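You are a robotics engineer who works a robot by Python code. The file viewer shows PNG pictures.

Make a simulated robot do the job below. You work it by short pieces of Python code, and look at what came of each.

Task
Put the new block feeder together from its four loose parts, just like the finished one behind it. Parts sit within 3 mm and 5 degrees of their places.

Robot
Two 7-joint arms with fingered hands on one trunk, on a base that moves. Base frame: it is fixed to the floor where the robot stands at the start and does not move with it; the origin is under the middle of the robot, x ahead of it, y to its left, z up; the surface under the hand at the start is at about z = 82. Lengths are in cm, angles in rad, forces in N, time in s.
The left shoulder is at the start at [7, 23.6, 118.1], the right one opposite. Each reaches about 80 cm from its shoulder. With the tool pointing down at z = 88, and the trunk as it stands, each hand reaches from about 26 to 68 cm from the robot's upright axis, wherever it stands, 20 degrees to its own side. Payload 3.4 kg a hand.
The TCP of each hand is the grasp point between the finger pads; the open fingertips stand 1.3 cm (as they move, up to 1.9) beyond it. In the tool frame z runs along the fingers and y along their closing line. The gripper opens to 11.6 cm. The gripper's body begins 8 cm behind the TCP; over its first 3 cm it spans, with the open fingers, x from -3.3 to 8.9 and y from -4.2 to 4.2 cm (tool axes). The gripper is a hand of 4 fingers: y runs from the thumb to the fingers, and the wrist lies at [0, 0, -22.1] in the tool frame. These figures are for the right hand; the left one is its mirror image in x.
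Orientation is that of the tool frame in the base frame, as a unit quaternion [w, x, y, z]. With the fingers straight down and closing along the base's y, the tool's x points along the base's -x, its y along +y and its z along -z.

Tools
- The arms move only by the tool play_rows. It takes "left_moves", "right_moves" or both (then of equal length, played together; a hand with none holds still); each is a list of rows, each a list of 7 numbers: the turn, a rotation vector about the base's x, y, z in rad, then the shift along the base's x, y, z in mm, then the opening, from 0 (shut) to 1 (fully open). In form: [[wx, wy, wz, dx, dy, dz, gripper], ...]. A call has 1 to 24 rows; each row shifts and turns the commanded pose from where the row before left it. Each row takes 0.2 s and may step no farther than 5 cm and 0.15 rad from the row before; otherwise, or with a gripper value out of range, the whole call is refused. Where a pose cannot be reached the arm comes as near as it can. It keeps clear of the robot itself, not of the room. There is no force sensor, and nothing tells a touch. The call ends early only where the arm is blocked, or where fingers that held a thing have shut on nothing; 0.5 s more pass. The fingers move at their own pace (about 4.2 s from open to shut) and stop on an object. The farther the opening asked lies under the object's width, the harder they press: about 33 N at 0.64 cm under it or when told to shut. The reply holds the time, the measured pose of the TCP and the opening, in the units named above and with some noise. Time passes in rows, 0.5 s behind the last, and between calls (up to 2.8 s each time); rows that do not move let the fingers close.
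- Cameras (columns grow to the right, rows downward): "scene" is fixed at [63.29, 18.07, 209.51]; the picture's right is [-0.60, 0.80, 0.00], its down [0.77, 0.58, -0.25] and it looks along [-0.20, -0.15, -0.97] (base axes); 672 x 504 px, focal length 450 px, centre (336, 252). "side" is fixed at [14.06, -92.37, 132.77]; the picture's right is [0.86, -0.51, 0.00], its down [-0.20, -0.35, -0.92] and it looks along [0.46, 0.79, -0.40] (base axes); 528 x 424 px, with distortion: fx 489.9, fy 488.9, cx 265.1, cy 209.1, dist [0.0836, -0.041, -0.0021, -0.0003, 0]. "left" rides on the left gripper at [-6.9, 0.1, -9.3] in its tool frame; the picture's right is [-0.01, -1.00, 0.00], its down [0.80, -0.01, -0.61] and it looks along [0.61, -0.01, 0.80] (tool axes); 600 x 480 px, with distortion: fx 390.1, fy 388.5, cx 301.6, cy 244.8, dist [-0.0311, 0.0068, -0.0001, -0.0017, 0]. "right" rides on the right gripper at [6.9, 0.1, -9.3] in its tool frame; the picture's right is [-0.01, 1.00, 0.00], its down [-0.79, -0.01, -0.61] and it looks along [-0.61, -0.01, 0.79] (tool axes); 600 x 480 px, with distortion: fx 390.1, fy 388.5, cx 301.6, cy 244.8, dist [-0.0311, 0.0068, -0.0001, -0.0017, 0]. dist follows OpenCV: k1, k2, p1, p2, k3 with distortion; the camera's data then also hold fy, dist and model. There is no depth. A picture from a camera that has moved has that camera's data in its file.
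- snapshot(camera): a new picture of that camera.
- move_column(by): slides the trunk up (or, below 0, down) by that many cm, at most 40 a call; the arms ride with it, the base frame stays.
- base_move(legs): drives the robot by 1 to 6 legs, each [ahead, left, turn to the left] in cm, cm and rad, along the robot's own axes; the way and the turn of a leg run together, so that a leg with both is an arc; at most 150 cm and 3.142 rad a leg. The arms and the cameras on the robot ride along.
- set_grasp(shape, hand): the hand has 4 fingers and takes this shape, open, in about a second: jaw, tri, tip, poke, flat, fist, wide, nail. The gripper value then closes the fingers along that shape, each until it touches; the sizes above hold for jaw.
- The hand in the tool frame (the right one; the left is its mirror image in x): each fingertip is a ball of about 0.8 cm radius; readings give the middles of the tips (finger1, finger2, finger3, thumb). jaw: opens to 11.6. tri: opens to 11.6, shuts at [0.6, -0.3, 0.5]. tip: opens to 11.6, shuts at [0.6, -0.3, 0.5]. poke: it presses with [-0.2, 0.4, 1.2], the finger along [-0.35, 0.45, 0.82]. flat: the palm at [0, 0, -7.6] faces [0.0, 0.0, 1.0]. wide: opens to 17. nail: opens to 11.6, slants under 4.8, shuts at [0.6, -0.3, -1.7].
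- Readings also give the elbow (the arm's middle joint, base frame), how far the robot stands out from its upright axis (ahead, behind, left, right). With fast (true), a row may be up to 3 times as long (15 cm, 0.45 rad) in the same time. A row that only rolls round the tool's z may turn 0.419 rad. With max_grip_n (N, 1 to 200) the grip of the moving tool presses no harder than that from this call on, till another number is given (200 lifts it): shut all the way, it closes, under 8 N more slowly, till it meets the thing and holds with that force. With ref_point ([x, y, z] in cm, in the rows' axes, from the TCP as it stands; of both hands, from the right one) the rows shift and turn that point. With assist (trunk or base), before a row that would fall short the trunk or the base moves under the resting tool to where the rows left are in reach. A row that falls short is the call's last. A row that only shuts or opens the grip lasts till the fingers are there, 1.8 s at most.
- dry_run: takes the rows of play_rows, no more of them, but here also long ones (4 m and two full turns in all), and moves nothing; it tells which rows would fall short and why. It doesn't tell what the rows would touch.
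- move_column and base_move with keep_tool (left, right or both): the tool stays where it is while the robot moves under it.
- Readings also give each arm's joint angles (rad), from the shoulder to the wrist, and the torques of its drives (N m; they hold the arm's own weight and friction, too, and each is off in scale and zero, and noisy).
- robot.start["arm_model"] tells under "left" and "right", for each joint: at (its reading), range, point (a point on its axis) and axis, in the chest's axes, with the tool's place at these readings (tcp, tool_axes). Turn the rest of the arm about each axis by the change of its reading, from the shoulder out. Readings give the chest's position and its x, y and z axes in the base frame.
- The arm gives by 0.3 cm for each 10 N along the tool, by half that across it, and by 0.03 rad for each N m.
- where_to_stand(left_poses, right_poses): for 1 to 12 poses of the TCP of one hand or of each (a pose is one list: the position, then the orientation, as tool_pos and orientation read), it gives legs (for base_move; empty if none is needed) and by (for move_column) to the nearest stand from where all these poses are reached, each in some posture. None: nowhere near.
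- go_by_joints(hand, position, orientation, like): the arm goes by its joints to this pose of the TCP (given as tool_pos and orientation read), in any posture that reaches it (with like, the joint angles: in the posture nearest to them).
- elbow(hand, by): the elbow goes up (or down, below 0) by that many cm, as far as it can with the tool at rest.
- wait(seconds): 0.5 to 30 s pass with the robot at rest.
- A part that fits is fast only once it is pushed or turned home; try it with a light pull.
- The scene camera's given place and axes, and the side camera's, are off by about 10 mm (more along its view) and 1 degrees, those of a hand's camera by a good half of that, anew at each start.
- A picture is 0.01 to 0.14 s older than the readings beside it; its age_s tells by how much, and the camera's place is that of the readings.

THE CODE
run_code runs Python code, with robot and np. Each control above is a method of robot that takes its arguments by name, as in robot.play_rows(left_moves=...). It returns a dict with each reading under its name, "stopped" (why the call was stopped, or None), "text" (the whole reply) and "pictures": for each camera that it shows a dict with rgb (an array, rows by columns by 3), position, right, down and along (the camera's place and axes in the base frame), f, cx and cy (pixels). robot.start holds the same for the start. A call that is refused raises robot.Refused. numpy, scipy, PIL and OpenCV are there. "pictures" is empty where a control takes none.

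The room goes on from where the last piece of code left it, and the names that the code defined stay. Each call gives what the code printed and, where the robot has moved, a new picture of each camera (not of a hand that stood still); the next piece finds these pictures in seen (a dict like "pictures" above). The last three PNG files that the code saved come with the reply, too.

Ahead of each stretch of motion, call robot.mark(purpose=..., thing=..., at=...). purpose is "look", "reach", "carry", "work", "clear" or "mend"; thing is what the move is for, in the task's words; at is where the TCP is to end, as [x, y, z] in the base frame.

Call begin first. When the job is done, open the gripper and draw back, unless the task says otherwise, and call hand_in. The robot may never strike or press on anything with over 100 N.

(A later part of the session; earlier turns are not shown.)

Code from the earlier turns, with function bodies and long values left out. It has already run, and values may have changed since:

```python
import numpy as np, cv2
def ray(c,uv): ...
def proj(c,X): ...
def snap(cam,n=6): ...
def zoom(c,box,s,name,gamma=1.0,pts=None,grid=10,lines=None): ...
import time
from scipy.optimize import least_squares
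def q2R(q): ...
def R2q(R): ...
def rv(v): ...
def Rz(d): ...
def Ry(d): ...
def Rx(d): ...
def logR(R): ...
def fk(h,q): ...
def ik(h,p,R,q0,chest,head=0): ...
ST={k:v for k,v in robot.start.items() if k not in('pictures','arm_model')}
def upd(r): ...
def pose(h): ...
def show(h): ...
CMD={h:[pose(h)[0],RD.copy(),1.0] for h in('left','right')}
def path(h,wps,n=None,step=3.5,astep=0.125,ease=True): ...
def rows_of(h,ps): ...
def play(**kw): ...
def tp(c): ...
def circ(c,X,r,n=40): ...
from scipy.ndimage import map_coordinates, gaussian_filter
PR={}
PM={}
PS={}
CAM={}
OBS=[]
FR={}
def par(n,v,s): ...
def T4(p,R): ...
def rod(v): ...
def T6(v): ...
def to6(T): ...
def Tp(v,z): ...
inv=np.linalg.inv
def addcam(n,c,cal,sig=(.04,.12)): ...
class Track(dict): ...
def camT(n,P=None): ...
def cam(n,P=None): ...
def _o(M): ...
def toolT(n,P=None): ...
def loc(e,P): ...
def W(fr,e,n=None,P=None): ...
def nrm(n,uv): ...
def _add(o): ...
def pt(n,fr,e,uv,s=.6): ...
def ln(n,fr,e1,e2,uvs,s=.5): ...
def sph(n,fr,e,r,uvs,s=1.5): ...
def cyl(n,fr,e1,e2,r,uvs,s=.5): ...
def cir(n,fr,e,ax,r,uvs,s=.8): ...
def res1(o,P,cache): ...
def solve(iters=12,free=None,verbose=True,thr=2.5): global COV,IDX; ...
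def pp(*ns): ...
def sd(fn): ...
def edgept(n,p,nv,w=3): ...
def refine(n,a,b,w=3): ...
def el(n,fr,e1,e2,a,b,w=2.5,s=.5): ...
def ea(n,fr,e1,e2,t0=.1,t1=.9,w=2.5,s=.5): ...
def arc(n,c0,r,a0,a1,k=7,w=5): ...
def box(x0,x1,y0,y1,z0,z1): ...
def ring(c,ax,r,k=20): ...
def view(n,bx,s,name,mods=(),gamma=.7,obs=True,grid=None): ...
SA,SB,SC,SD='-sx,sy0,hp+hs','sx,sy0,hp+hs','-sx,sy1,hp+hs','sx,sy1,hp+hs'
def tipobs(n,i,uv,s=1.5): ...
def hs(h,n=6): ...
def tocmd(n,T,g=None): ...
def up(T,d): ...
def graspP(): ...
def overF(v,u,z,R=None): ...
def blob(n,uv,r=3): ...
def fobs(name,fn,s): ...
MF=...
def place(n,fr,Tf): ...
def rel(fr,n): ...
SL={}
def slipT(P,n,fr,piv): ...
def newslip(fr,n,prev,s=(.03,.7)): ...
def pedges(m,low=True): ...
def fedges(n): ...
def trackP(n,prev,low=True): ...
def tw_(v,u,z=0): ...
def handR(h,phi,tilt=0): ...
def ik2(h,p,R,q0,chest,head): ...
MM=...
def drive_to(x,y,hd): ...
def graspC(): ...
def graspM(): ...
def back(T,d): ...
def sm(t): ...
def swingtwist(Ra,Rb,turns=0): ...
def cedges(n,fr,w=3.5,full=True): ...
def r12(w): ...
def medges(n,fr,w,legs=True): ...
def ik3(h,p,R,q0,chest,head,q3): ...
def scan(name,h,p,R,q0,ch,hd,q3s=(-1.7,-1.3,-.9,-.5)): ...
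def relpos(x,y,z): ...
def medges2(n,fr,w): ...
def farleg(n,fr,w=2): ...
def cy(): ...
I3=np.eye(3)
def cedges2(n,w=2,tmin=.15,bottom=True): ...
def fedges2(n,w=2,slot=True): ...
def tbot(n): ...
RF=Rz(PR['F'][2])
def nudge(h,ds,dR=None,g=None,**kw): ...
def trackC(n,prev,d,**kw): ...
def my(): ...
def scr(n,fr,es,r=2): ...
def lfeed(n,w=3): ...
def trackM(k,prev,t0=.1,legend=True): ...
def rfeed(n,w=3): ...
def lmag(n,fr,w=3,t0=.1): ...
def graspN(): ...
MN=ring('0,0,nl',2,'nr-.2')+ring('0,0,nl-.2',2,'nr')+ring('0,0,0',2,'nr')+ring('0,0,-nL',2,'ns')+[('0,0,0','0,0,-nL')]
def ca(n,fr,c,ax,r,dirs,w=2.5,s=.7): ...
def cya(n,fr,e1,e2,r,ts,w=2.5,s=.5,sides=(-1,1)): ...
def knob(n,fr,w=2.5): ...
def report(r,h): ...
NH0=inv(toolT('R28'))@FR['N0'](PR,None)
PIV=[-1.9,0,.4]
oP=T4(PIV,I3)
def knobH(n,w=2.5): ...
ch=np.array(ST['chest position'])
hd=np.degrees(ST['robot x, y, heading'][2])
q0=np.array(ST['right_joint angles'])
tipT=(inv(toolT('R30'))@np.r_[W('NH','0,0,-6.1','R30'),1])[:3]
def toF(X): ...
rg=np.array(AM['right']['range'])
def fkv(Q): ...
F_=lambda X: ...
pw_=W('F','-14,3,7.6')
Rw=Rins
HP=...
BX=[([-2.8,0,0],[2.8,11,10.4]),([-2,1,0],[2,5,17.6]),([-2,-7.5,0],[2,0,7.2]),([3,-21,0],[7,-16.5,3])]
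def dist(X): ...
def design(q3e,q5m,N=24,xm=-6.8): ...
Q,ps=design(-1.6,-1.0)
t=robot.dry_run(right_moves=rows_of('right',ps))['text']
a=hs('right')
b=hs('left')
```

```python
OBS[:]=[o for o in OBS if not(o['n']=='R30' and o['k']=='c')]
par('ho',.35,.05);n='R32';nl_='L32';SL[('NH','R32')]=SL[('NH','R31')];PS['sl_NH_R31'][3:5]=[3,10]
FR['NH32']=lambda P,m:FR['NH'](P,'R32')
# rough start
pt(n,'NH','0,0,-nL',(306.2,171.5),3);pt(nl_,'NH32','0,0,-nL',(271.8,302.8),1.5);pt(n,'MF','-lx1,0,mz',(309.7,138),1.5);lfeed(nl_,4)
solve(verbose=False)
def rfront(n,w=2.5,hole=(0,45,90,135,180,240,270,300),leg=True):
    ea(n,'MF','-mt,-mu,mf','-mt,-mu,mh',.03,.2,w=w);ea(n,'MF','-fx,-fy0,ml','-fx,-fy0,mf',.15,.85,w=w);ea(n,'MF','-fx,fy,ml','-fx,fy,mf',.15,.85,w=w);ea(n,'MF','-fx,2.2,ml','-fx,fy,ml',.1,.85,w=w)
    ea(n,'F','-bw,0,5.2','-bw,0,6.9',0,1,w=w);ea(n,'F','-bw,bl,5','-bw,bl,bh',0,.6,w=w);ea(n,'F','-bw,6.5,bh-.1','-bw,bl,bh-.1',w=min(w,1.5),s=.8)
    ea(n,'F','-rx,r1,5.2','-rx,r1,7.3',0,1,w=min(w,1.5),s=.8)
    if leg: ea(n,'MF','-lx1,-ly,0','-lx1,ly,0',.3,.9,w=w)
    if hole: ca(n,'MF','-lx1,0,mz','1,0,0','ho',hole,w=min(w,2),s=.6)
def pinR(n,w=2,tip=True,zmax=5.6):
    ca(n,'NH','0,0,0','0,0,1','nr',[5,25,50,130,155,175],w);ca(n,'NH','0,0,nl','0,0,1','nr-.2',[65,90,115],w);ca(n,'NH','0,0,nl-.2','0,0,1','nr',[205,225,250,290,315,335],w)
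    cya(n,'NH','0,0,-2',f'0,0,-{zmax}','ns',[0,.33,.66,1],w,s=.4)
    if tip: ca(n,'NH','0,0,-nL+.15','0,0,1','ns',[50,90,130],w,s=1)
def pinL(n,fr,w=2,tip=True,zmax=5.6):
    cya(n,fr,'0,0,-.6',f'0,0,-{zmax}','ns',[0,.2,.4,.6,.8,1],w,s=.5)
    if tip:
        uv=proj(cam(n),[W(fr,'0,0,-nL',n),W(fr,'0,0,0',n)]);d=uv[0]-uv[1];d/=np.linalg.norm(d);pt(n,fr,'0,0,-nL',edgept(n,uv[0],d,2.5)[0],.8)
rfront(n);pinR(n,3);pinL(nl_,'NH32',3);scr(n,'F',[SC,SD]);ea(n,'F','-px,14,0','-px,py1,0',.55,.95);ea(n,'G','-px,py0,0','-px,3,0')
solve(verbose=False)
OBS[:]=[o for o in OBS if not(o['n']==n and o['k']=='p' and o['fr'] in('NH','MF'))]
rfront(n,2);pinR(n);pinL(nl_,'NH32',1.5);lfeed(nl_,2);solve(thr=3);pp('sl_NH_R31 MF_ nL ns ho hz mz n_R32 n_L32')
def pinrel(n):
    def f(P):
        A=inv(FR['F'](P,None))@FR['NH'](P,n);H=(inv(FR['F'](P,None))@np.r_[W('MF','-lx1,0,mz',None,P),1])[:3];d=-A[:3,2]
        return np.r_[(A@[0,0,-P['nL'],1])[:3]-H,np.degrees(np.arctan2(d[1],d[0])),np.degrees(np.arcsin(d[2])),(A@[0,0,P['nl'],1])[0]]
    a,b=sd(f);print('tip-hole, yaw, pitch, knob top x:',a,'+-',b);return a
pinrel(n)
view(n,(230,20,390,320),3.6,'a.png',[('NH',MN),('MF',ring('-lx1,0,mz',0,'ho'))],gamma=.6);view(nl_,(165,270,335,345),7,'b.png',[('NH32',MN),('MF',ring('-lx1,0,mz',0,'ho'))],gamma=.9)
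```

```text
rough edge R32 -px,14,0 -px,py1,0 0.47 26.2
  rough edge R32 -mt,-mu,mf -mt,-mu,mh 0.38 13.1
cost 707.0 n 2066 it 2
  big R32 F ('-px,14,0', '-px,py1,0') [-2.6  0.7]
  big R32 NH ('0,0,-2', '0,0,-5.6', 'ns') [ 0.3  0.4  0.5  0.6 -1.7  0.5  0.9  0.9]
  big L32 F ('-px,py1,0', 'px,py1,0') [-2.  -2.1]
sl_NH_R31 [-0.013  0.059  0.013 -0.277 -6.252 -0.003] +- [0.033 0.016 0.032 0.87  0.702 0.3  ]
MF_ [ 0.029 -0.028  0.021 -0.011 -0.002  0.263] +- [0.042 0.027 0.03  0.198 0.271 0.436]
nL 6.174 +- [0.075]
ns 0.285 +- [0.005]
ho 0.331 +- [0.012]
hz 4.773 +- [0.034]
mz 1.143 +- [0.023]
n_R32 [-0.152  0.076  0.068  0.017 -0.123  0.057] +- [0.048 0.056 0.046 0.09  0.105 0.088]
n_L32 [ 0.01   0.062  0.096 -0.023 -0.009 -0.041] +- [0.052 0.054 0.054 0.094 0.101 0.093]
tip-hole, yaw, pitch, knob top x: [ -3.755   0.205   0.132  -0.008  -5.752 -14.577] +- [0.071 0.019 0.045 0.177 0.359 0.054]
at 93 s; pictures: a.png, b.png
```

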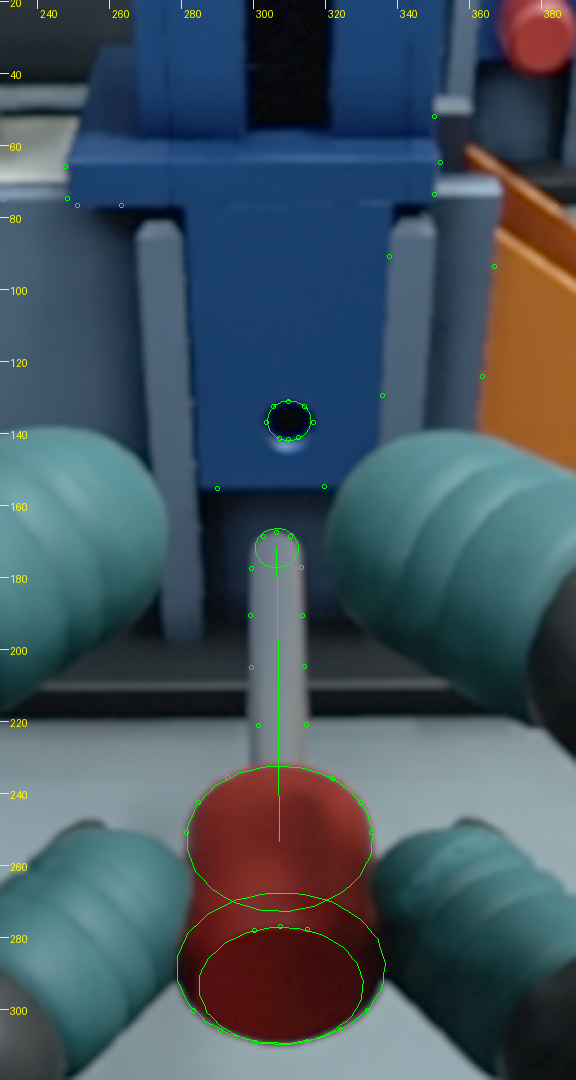

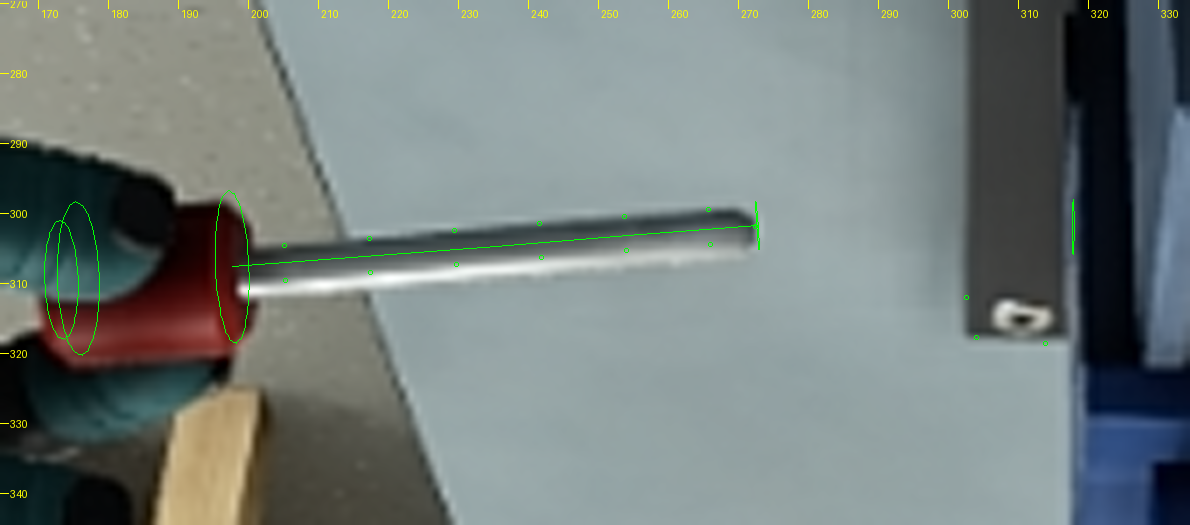

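```python
PS['ns']=np.array(.01)
OBS[:]=[o for o in OBS if not(o['n']=='R32' and o['e']==('-px,14,0','-px,py1,0')) and not(o['n']=='L32' and o['e']==('-px,py1,0','px,py1,0'))]
def lfeed(n,w=3):
    scr(n,'F',[SC,SD],3);ea(n,'F','-px,py0,hp','-px,py1,hp',.2,.95,w=w);ea(n,'F','px,bl,hp','px,py1,hp',.1,.9,w=w);ea(n,'F','-px,py0,hp','px,py0,hp',.02,.16,w=w)
    ea(n,'F','bw,7,bh-.1','bw,bl,bh-.1',.1,.9,w=w);ea(n,'F','bw,bl,fh','bw,bl,bh',-.5,.8,w=w);ea(n,'MF','-fx,-fy0,mf','-mt,-fy0,mf',.2,.8,w=w);ea(n,'MF','-fx,fy,ml','fx,fy,ml',.22,.36,w=w);ea(n,'F','-bx,b1,bz','bx,b1,bz',.05,.22,w=w);ea(n,'MF','mt,mu,mf','mt,mu,mh',.15,.7,w=w)
def pinL(n,fr,w=2,tip=True,zmax=5.6):
    cya(n,fr,'0,0,-1.8',f'0,0,-{zmax}','ns',[0,.2,.4,.6,.8,1],w,s=.6)
    o=OBS[-1];a,b=o['uv'][:6],o['uv'][6:];cyl(n,fr,*o['e'],a if a[:,1].mean()<b[:,1].mean() else b,.6)
    cya(n,fr,'0,0,.1','0,0,.4','nr',[0,1],w,s=.7)
    if tip:
        uv=proj(cam(n),[W(fr,'0,0,-nL',n),W(fr,'0,0,0',n)]);d=uv[0]-uv[1];d/=np.linalg.norm(d);e=edgept(n,uv[0]-[0,.7],d,2.5)[0];sph(n,fr,'0,0,-nL+1','1',[e],.7)
OBS[:]=[o for o in OBS if not(o['n']=='L32' and o['fr']=='NH32')]
cir('R32','MF','-lx1,0,mz','1,0,0','ho',[(309.7,130.8),(304.9,132.9),(314.6,132.9),(302.9,137.7),(316.7,137.5),(309.2,145.4),(305,143.4),(314,143.5)],.6)
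lfeed('L32',2);pinL('L32','NH32',2.5);solve(verbose=False);pinL('L32','NH32',2);solve(thr=3);pp('sl_NH_R31 MF_ nL ns ho hz mz ml bh gn');pinrel('R32')
view(n,(270,115,350,240),7,'a.png',[('NH',MN),('MF',ring('-lx1,0,mz',0,'ho'))],gamma=.6);view(nl_,(165,270,335,345),7,'b.png',[('NH32',MN),('MF',ring('-lx1,0,mz',0,'ho'))],gamma=.9)
```

```text
cost 612.4 n 2069 it 0
  big R32 NH ('0,0,-2', '0,0,-5.6', 'ns') [ 0.   0.1  0.3  0.4 -2.1  0.1  0.6  0.5]
sl_NH_R31 [-0.008  0.058  0.003 -0.246 -6.377 -0.002] +- [0.033 0.016 0.032 0.866 0.698 0.3  ]
MF_ [ 0.021 -0.021  0.018  0.054 -0.068  0.231] +- [0.034 0.027 0.023 0.183 0.21  0.43 ]
nL 6.188 +- [0.072]
ns 0.298 +- [0.004]
ho 0.401 +- [0.012]
hz 4.678 +- [0.035]
mz 1.049 +- [0.024]
ml 4.392 +- [0.02]
bh 8.02 +- [0.021]
gn -3.133 +- [0.037]
tip-hole, yaw, pitch, knob top x: [ -3.779   0.196   0.246   0.065  -6.01  -14.618] +- [0.058 0.018 0.04  0.173 0.354 0.052]
at 93 s; pictures: a.png, b.png
```

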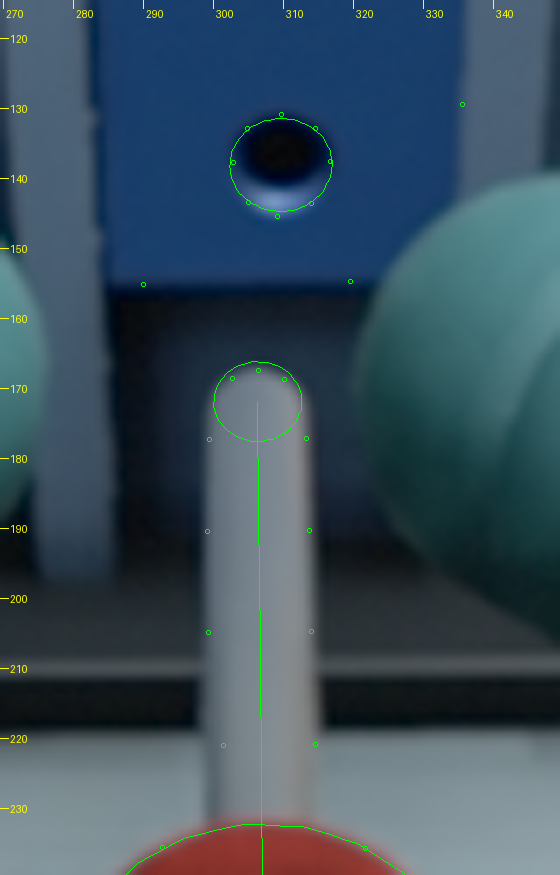

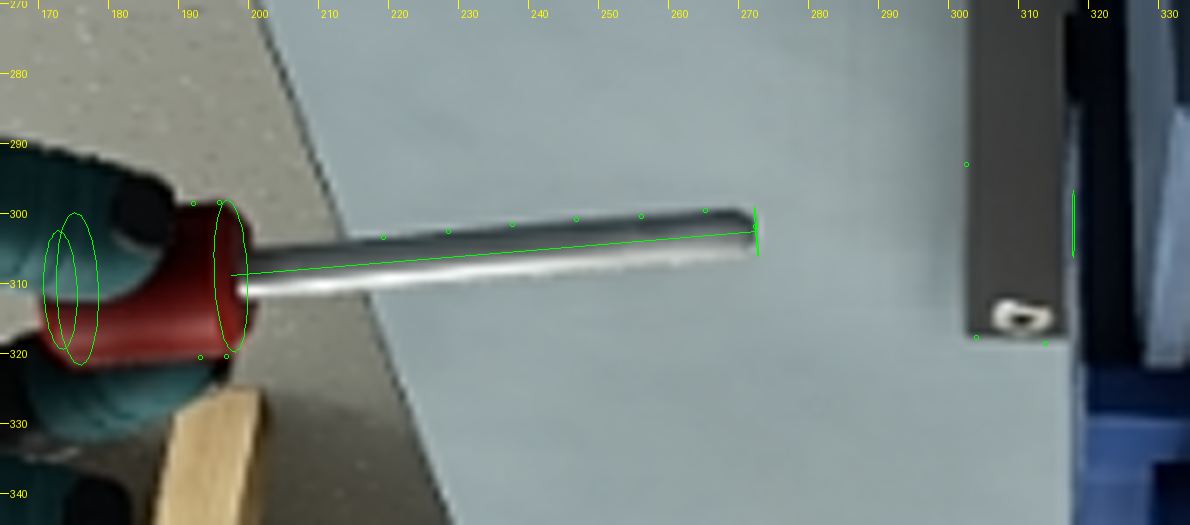

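```python
def pintarget(n,gap,pitch=0,dz=0):
    """true tool pose with the pin on the hole's axis, its tip gap cm before the leg (no roll change)"""
    A=FR['NH'](PR,n);d=-A[:3,2];tip=(A@[0,0,-PR['nL'],1])[:3];want=RF@np.array([np.cos(np.radians(pitch)),0,np.sin(np.radians(pitch))])
    ax=np.cross(d,want);dR=rv(ax/np.linalg.norm(ax)*np.arcsin(np.linalg.norm(ax)))
    T=toolT(n);goal=W('F',f'-lx1-({gap}),hy-.01,hz+({dz})');return T4(goal+dR@(T[:3,3]-tip),dR@T[:3,:3])
RF=Rz(PR['F'][2]);Tt=pintarget('R32',.7,dz=.03)
ps=path('right',[tocmd('R32',Tt)],n=5)
t=robot.dry_run(right_moves=rows_of('right',ps)+[[0,0,0,*(RF@[70,0,0]),.106]])['text'];print(t)
def trackN(k,prev,tip=True,zmax=5.6,zmaxL=None,hole=(0,45,90,135,180),leg=False):
    n='R%d'%k;nl='L%d'%k;addcam(n,hs('right'),'right');addcam(nl,hs('left'),'left');newslip('NH',n,'R%d'%prev,s=(.04,1.5));PS['sl_NH_'+n][5]=.1
    fr='NH%d'%k;FR[fr]=lambda P,m:FR['NH'](P,n)
    PR['n_'+nl]=to6(inv(CAM[nl]['T0']@T6(PR['cal_left']))@camT('L%d'%prev))
    lfeed(nl,2);rfront(n,5,hole=(),leg=False);solve(verbose=False)
    for w in(3,2):
        rfront(n,w,hole=hole,leg=leg);pinR(n,w,tip,zmax);pinL(nl,fr,w,tip,zmaxL or zmax);solve(verbose=(w==2),thr=3)
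    pp('sl_NH_'+n);a=pinrel(n)
    view(n,(200,0,420,320),3.4,'a.png',[('NH',MN),('MF',ring('-lx1,0,mz',0,'ho'))],gamma=.6);view(nl,(195,270,345,370),7,'b.png',[(fr,MN),('MF',ring('-lx1,0,mz',0,'ho'))],gamma=.9);return a
if t.startswith('every row'):
    r=play(right=ps);trackN(33,32)
```

```text
every row is in reach
right fingertips at the last pose, as now bent (base frame): [[36.2, 50.5, 90.6], [36.6, 50.2, 86.8], [36.1, 53.0, 86.8], [35.9, 53.0, 90.6]]
t 94.5 right [29.11, 50.26, 88.82] [-0.067, 0.699, 0.068, 0.709] grip 1.82 
 tips [[1.91, 0.85, -0.06], [-1.9, 1.47, 0.43], [-1.96, -1.41, 0.41], [1.91, -1.26, 0.17]] 
 q [0.361, 0.026, -1.726, 1.131, -1.196, -1.555, -2.655] 
 tau [6.11, -6.92, 1.81, 6.15, -0.77, -0.17, -0.13] elbow [10.41, 20.86, 104.95] chest [-9.63, 38.51, 130.91] base [-9.91, 38.04, 0.198]
 err pos [-0.06  0.14  0.16] rot deg [-0.18  0.18 -0.21]
>> right joints allow a turn about the tool's z of: [5.585, -0.349]
cost 664.5 n 2149 it 3
  big R32 NH ('0,0,-2', '0,0,-5.6', 'ns') [-0.1  0.   0.2  0.3 -2.2  0.   0.4  0.4]
sl_NH_R33 [ 0.017 -0.028 -0.017 -0.103 -1.726  0.   ] +- [0.024 0.013 0.025 0.173 0.315 0.1  ]
tip-hole, yaw, pitch, knob top x: [ -0.624   0.005  -0.251  -0.583  -1.839 -11.468] +- [0.053 0.016 0.036 0.188 0.334 0.048]
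at 95 s; pictures: scene, right, side, a.png, b.png
```

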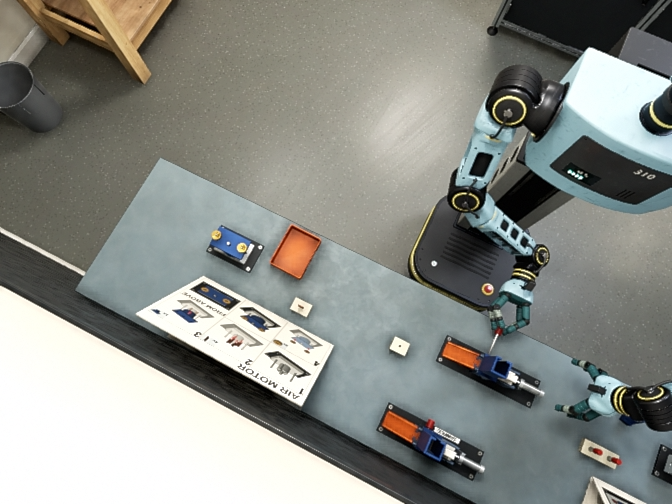

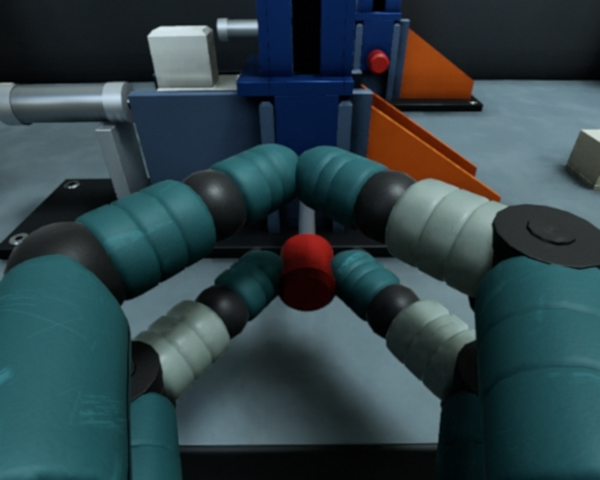

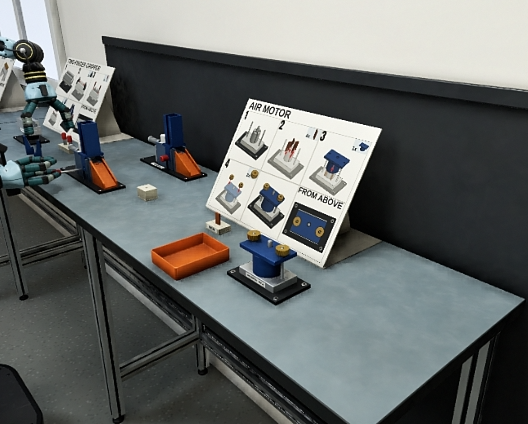

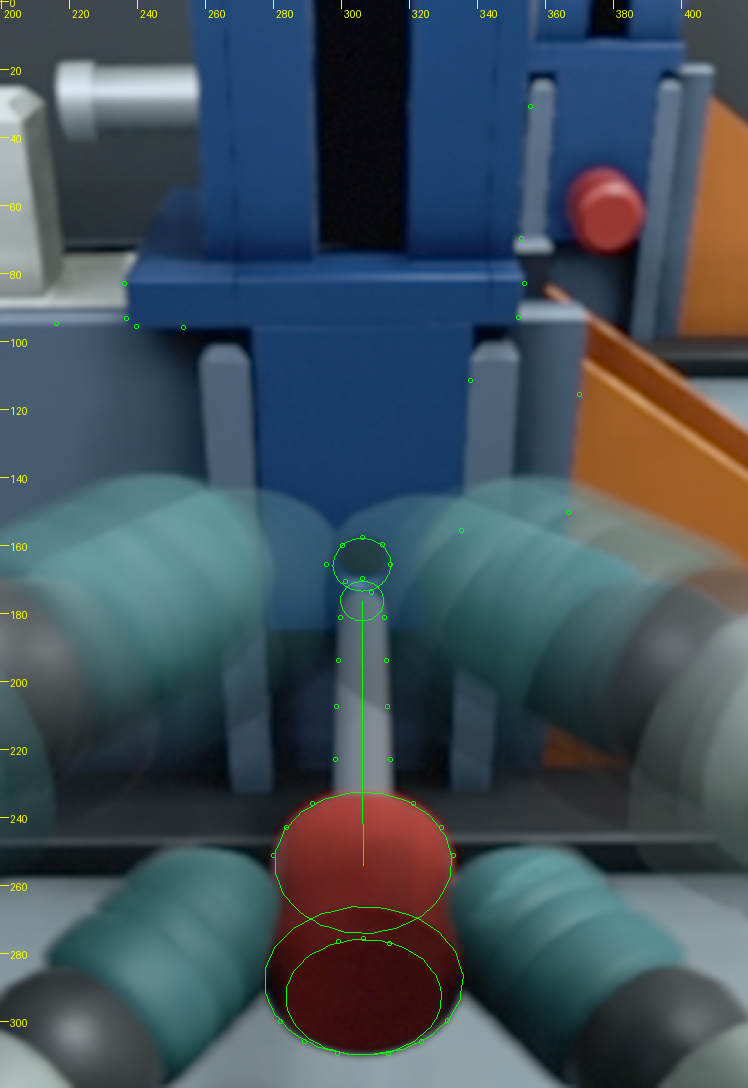

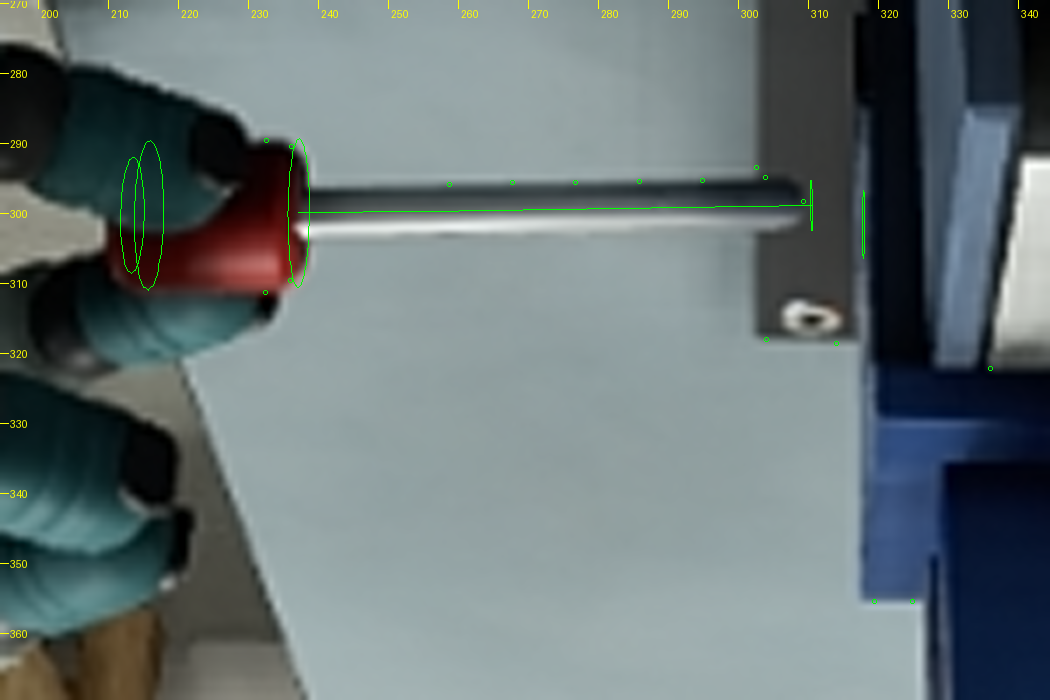

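```python
OBS[:]=[o for o in OBS if not(o['n']=='R32' and o['k']=='c')];cya('R32','NH','0,0,-2.6','0,0,-5.6','ns',[0,.33,.66,1],2,s=.4)
c=cam('R12');A=inv(toolT('L12'));o=(A@np.r_[c['position'],1])[:3]
for uv,y in [((182,313),-.85),((221,279),-.85),((240,297),.85),((202,330),.85)]:
    d=A[:3,:3]@ray(c,uv)[0];print('stub',(o+d*(y-o[1])/d[1]).round(1),end=' ')
print()
Tt=pintarget('R33',.5,pitch=-.7,dz=.04)
r=play(right=path('right',[tocmd('R33',Tt,0)],n=1)*3,max_grip_n=28)
def rfront(n,w=2.5,hole=(),leg=False):
    ea(n,'MF','-mt,-mu,mf','-mt,-mu,mh',.03,.2,w=w);ea(n,'MF','-mt,mu,mf','-mt,mu,mh',.15,.28,w=w);ea(n,'MF','-fx,-fy0,ml','-fx,-fy0,mf',.15,.85,w=w);ea(n,'MF','-fx,fy,ml','-fx,fy,mf',.15,.85,w=w);ea(n,'MF','-fx,2.2,ml','-fx,fy,ml',.1,.85,w=w)
    ea(n,'F','-bw,0,6.2','-bw,0,7.2',0,1,w=w);ea(n,'F','-bw,bl,6.2','-bw,bl,bh',0,.8,w=w);ea(n,'F','-bw,6.5,bh-.1','-bw,bl,bh-.1',w=min(w,1.5),s=.8)
    ea(n,'F','-rx,r1,6.2','-rx,r1,7.3',0,1,w=min(w,1.5),s=.8);ea(n,'G','-px,py0,0','-px,-1.5,0',w=w)
trackN(34,33,tip=False,zmax=2.8,zmaxL=5)
```

```text
stub [  4.5  -0.8 -12.2] stub [ 4.7 -0.8 -9.2] stub [ 4.3  0.8 -9.5] stub [  4.3   0.8 -12.4] 
t 96.1 right [29.29, 50.18, 88.87] [-0.069, 0.693, 0.07, 0.715] grip 1.71 
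 tips [[1.87, 0.2, -0.35], [-1.95, 1.29, 0.35], [-1.91, -1.32, 0.37], [1.97, -0.68, 0.04]] 
 q [0.367, 0.028, -1.733, 1.122, -1.208, -1.557, -2.642] 
 tau [5.95, -7.33, 1.32, 6.18, -0.84, -0.22, -0.09] elbow [10.54, 20.5, 105.4] chest [-9.63, 38.51, 130.91] base [-9.91, 38.04, 0.198]
 err pos [0.05 0.1  0.07] rot deg [-0.32  0.33 -0.46]
>> right joints allow a turn about the tool's z of: [5.585, -0.349]
cost 713.5 n 2224 it 5
  big R34 MF ('-mt,-mu,mf', '-mt,-mu,mh') [2.  1.8]
  big L34 NH34 ('0,0,-1.8', '0,0,-5', 'ns') [ 0.1  0.3  0.2  0.  -0.2 -2.7]
sl_NH_R34 [-0.013  0.012 -0.007 -0.12  -2.648  0.   ] +- [0.025 0.014 0.026 0.217 0.431 0.1  ]
tip-hole, yaw, pitch, knob top x: [ -0.471  -0.056  -0.381  -0.174  -3.59  -11.313] +- [0.066 0.021 0.047 0.232 0.42  0.05 ]
at 97 s; pictures: scene, right, side, a.png, b.png
```

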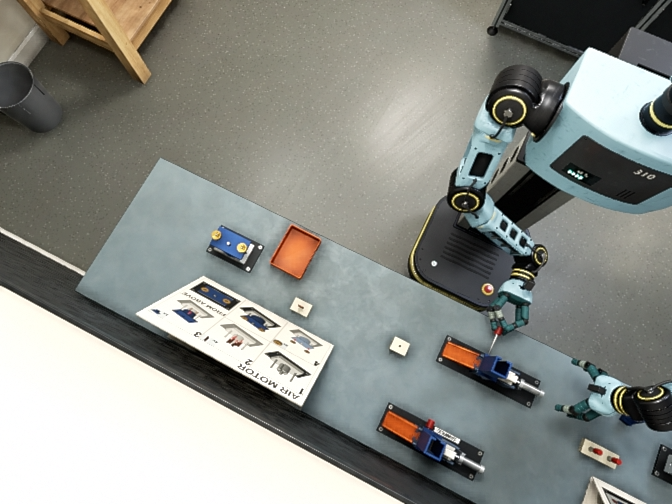

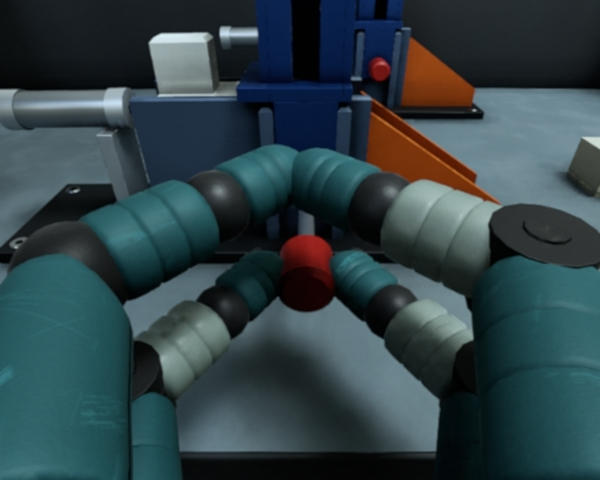

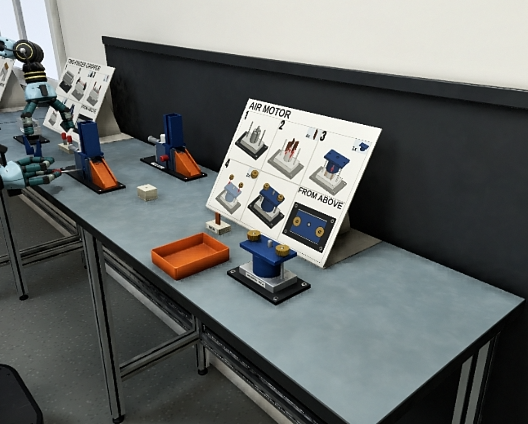

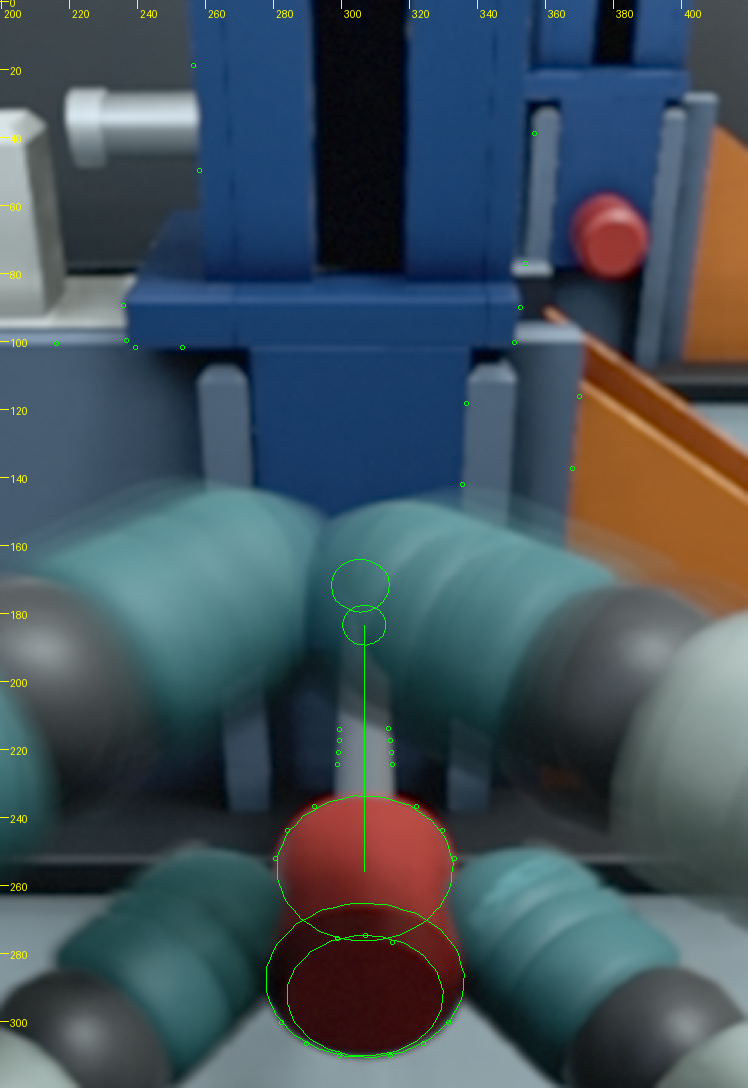

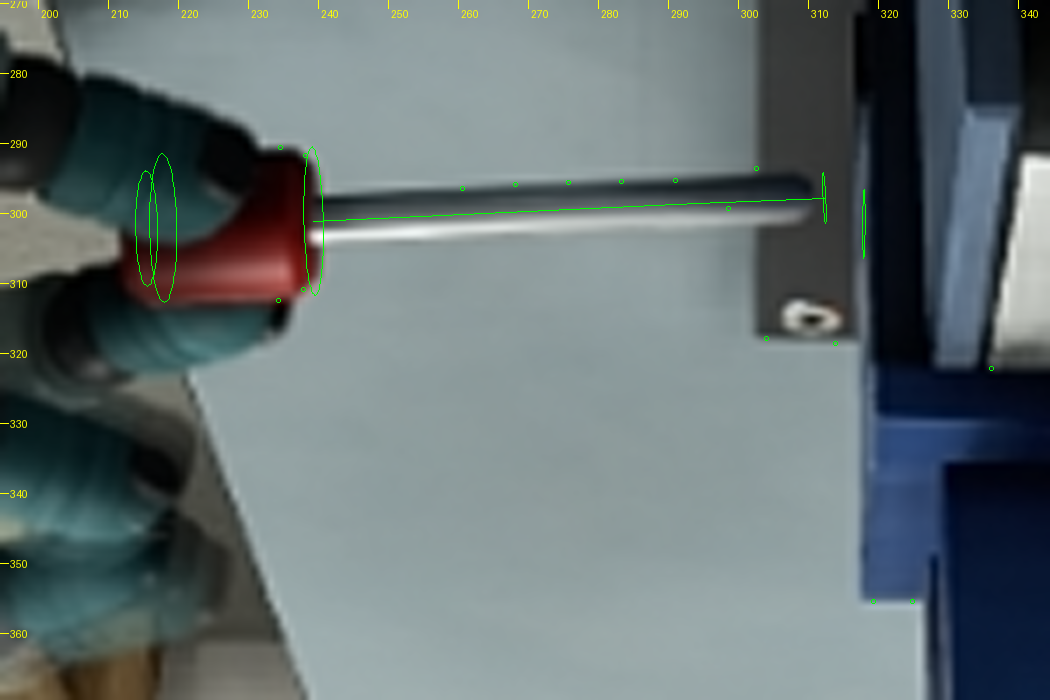

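```python
OBS[:]=[o for o in OBS if not(o['n']=='R34' and o['e']==('-mt,-mu,mf','-mt,-mu,mh')) and not(o['n']=='L34' and o['e'][-1]=='ns')]
def lowedge(c,cols=(255,270,285,297)):
    CAM['tmp']=c;return np.array([edgept('tmp',np.array([u,295.]),np.array([0,1.]),5)[0][1] for u in cols]).round(2)
print('33',lowedge(CAM['L33']),'34',lowedge(CAM['L34']))
for i in range(4): print(lowedge(snap('left',2)));time.sleep(1)
def pinL(n,fr,w=2,tip=True,zmax=5.6):
    A=W(fr,'0,0,-1',n);B=W(fr,f'0,0,-{zmax}',n);uv=proj(cam(n),[A+(B-A)*t for t in np.linspace(0,1,8)]);g=gaussian_filter(CAM[n]['f32'].mean(2),.5);out=[]
    for u,v in uv:
        t=np.arange(v-9,v+2,.25);pr=np.mean([map_coordinates(g,[t,np.full_like(t,u+a)],order=1) for a in(-1,0,1)],0);d=np.convolve(pr[:-4]-pr[4:],[.11,.24,.3,.24,.11],'same');i=np.argmax(d);j=slice(max(0,i-3),i+4);out.append((u,(t[2:-2][j]*d[j]**2).sum()/(d[j]**2).sum()))
    cyl(n,fr,'0,0,-1',f'0,0,-{zmax}','ns',out,.5);cya(n,fr,'0,0,.1','0,0,.4','nr',[0,1],w,s=.7)
def rfront(n,w=2.5,hole=(),leg=False):
    ea(n,'MF','-mt,mu,mf','-mt,mu,mh',.15,.28,w=w);ea(n,'MF','-fx,-fy0,ml','-fx,-fy0,mf',.15,.85,w=w);ea(n,'MF','-fx,fy,ml','-fx,fy,mf',.15,.85,w=w);ea(n,'MF','-fx,2.2,ml','-fx,fy,ml',.1,.85,w=w)
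    ea(n,'F','-bw,0,6.5','-bw,0,7.7',0,1,w=w);ea(n,'F','-bw,bl,6.2','-bw,bl,bh',0,.8,w=w);ea(n,'F','-bw,6.5,bh-.1','-bw,bl,bh-.1',w=min(w,1.5),s=.8)
    ea(n,'F','-rx,r1,6.5','-rx,r1,7.3',0,1,w=min(w,1.5),s=.8);ea(n,'G','-px,py0,0','-px,-1.5,0',w=w);ea(n,'MF','-mt,-ms,mf','-mt,-ms,mh',.05,.25,w=w)
a=trackN(35,34,tip=False,zmax=2.8,zmaxL=4.8)
```

```text
33 [296.1  300.12 295.47 295.25] 34 [296.53 295.72 295.33 294.61]
[299.89 293.78 292.49 291.3 ]
[299.44 293.15 291.41 290.1 ]
[293.47 291.27 294.18 293.27]
[292.89 290.48 292.73 292.02]
cost 826.2 n 2293 it 4
  big R35 NH ('0,0,nl', '0,0,1', 'nr-.2') [2.5 2.4 2.4]
  big L35 NH35 ('0,0,-1', '0,0,-4.8', 'ns') [ 2.7  3.4  3.7 -2.3 -1.6 -1.2 -0.4 -0.8]
sl_NH_R35 [-0.07  -0.013 -0.006 -0.12  -2.988  0.001] +- [0.026 0.014 0.026 0.266 0.633 0.1  ]
tip-hole, yaw, pitch, knob top x: [ -0.55   -0.077  -0.678  -0.491  -5.326 -11.35 ] +- [0.069 0.022 0.047 0.244 0.435 0.051]
at 104 s; pictures: a.png, b.png
```

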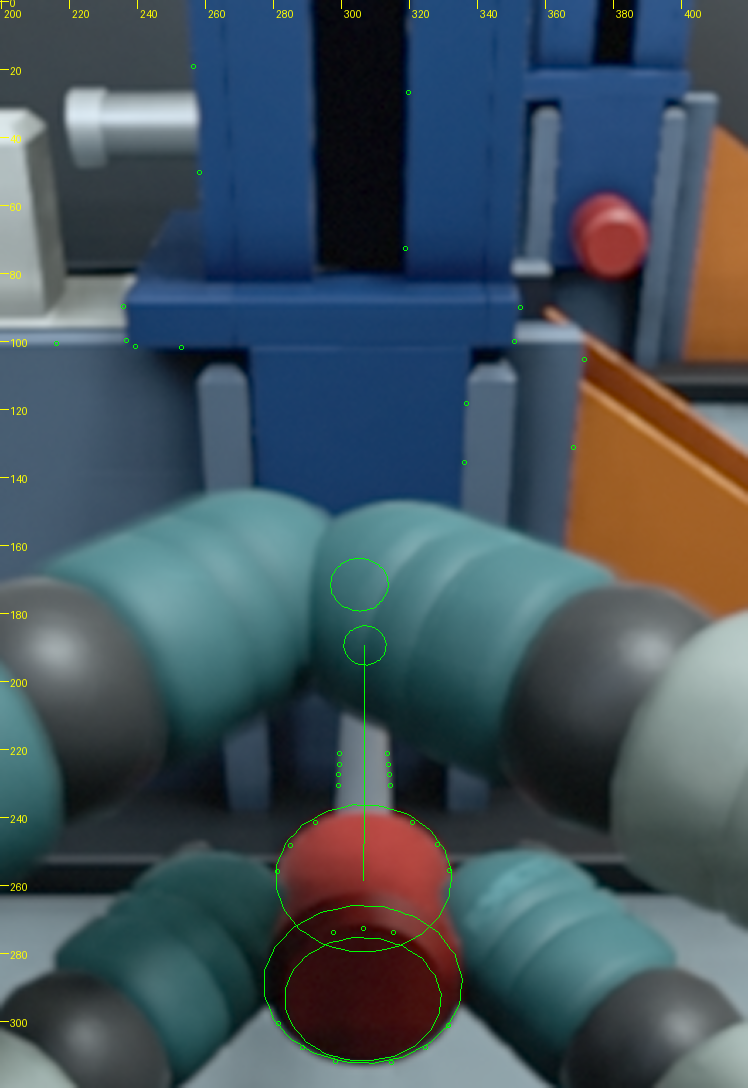

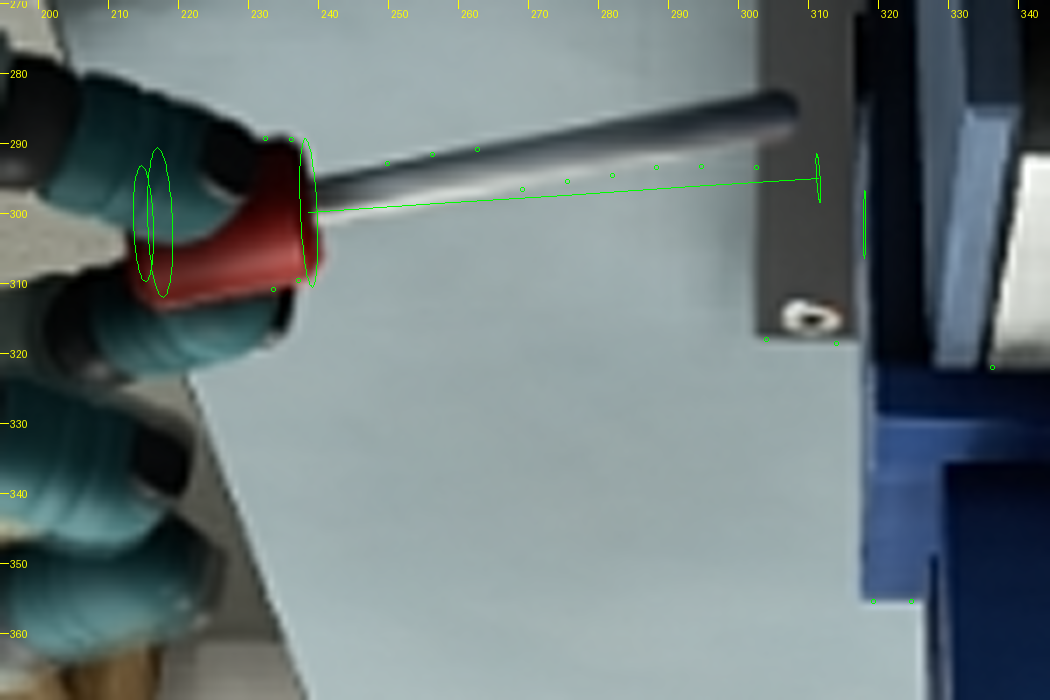

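```python
OBS[:]=[o for o in OBS if o['n'] not in('R35','L35','R34','L34')]
solve(verbose=False);TL_fix=camT('L33');COV0=COV
SL0=slipT(PR,'R33','NH',PIV)@oP@T6(PR['NH'])@inv(oP)@NH0
def quick(cr,cl,tag,zmax=4.6):
    n='Rq'+tag;nl='Lq'+tag;addcam(n,cr,'right');addcam(nl,cl,'left');k='sq'+tag;par(k,np.zeros(6),[.06,.06,.06,1,30,.01])
    PR['n_'+nl]=to6(inv(CAM[nl]['T0']@T6(PR['cal_left']))@TL_fix);PM['n_'+nl]=PR['n_'+nl].copy();PS['n_'+nl]=np.array([.03]*3+[.05]*3)
    fr='Nq'+tag;FR[fr]=lambda P,m:toolT(n,P)@oP@T6(P[k])@inv(oP)@SL0
    keep=OBS[:];OBS[:]=[];free=['n_'+n,'n_'+nl,k]
    try:
        ea(nl,'F','-px,bl,hp','-px,py1,hp',w=2);ea(nl,'MF','-fx,fy,ml','fx,fy,ml',.22,.36,w=2);scr(nl,'F',[SC,SD],3)
        rfront(n,5);solve(3,free,False)
        g=gaussian_filter(cl['f32'].mean(2),.7);c=cam(nl);best=(-1e9,0,0);T=toolT(n);zs=np.c_[np.zeros((14,2)),-np.linspace(.6,zmax,14),np.ones(14)]
        for a in np.arange(-40,15,.4):
            uv=proj(c,(zs@(T@oP@T6(np.array([0,0,0,0,a,0]))@inv(oP)@SL0).T)[:,:3])
            for dv in(-2,-1,0,1,2):
                sc=(map_coordinates(g,[uv[:,1]+dv-5.2,uv[:,0]],order=1)-map_coordinates(g,[uv[:,1]+dv-2.2,uv[:,0]],order=1)).mean()
                if sc>best[0]: best=(sc,a,dv)
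        PR[k][4]=best[1]+best[2]*1.3
        pinL(nl,fr,3,False,zmax);solve(3,free,False)
        rfront(n,2);pinL(nl,fr,2,False,zmax)
        ca(n,fr,'0,0,0','0,0,1','nr',[5,25,50,130,155,175],2.5);ca(n,fr,'0,0,nl-.2','0,0,1','nr',[225,250,290,315],2.5);cya(n,fr,'0,0,-1.8','0,0,-3','ns',[0,.33,.66,1],2.5,s=.4)
        solve(4,free,False);res=np.concatenate([res1(o,PR,{}) for o in OBS])
    finally: OBS[:]=keep
    A=inv(FR['F'](PR,None))@FR[fr](PR,n);d=-A[:3,2];tip=(A@[0,0,-PR['nL'],1])[:3]-[-PR['lx1'],PR['hy']-.01,PR['hz']]
    return dict(n=n,nl=nl,fr=fr,tip=tip,yaw=np.degrees(np.arctan2(d[1],d[0])),pitch=np.degrees(np.arcsin(d[2])),top=(A@[0,0,PR['nl'],1])[0],slip=PR[k].copy(),score=best[0],rms=np.sqrt((res**2).mean()))
for kk in(33,34,35):
    t=time.time();m=quick({a:b for a,b in CAM['R%d'%kk].items() if a!='g'},{a:b for a,b in CAM['L%d'%kk].items() if a!='g'},'t%d'%kk);print(round(time.time()-t,2),m)
def qview(m,a='a.png',b='b.png'):
    view(m['n'],(200,0,420,320),3,a,[(m['fr'],MN),('MF',ring('-lx1,0,mz',0,'ho'))],gamma=.6);view(m['nl'],(195,260,365,380),6,b,[(m['fr'],MN),('MF',ring('-lx1,0,mz',0,'ho'))],gamma=.9)
qview(m)
def qtarget(m,tip,dpitch=0,dyaw=0):
    T=toolT(m['n']);t0=W(m['fr'],'0,0,-nL',m['n']);dR=RF@Rz(dyaw)@Ry(-dpitch)@RF.T
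    return T4(t0+RF@(np.array(tip)-m['tip'])+dR@(T[:3,3]-t0),dR@T[:3,:3])
T1=qtarget(m,[-.55,0,1.0],9);print(toF(T1[:3,3]));scan('s1','right',T1[:3,3],T1[:3,:3],ST['right_joint angles'],np.array(ST['chest position']),hd,(-1.73,))
```

```text
0.27 {'n': 'Rqt33', 'nl': 'Lqt33', 'fr': 'Nqt33', 'tip': array([-0.61 , -0.023, -0.269]), 'yaw': np.float64(-0.5794085623867675), 'pitch': np.float64(-2.1627422335361617), 'top': np.float64(-11.479466564724829), 'slip': array([ 0.024,  0.   , -0.02 , -0.003, -0.341, -0.   ]), 'score': np.float32(86.051895), 'rms': np.float64(0.33078787082835603)}
0.28 {'n': 'Rqt34', 'nl': 'Lqt34', 'fr': 'Nqt34', 'tip': array([-0.507, -0.092, -0.398]), 'yaw': np.float64(-0.2411564077388252), 'pitch': np.float64(-3.9629686267770916), 'top': np.float64(-11.362699301911325), 'slip': array([ 0.013,  0.013, -0.021, -0.117, -3.14 , -0.   ]), 'score': np.float32(84.369896), 'rms': np.float64(0.3082334313591156)}
0.29 {'n': 'Rqt35', 'nl': 'Lqt35', 'fr': 'Nqt35', 'tip': array([-0.736, -0.09 , -1.591]), 'yaw': np.float64(-0.29862997820348647), 'pitch': np.float64(-13.103602653399875), 'top': np.float64(-11.399247543611907), 'slip': array([ -0.03 ,   0.   ,  -0.063,  -0.119, -12.264,  -0.   ]), 'score': np.float32(88.41272), 'rms': np.float64(0.5886687588250163)}
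[-11.259   3.062   8.088]
   s1 [ 0.34 -0.05 -1.73  0.94 -1.35 -1.61 -2.55] margin 0.35 [ 15. -19. 105.]
at 104 s; pictures: a.png, b.png
```

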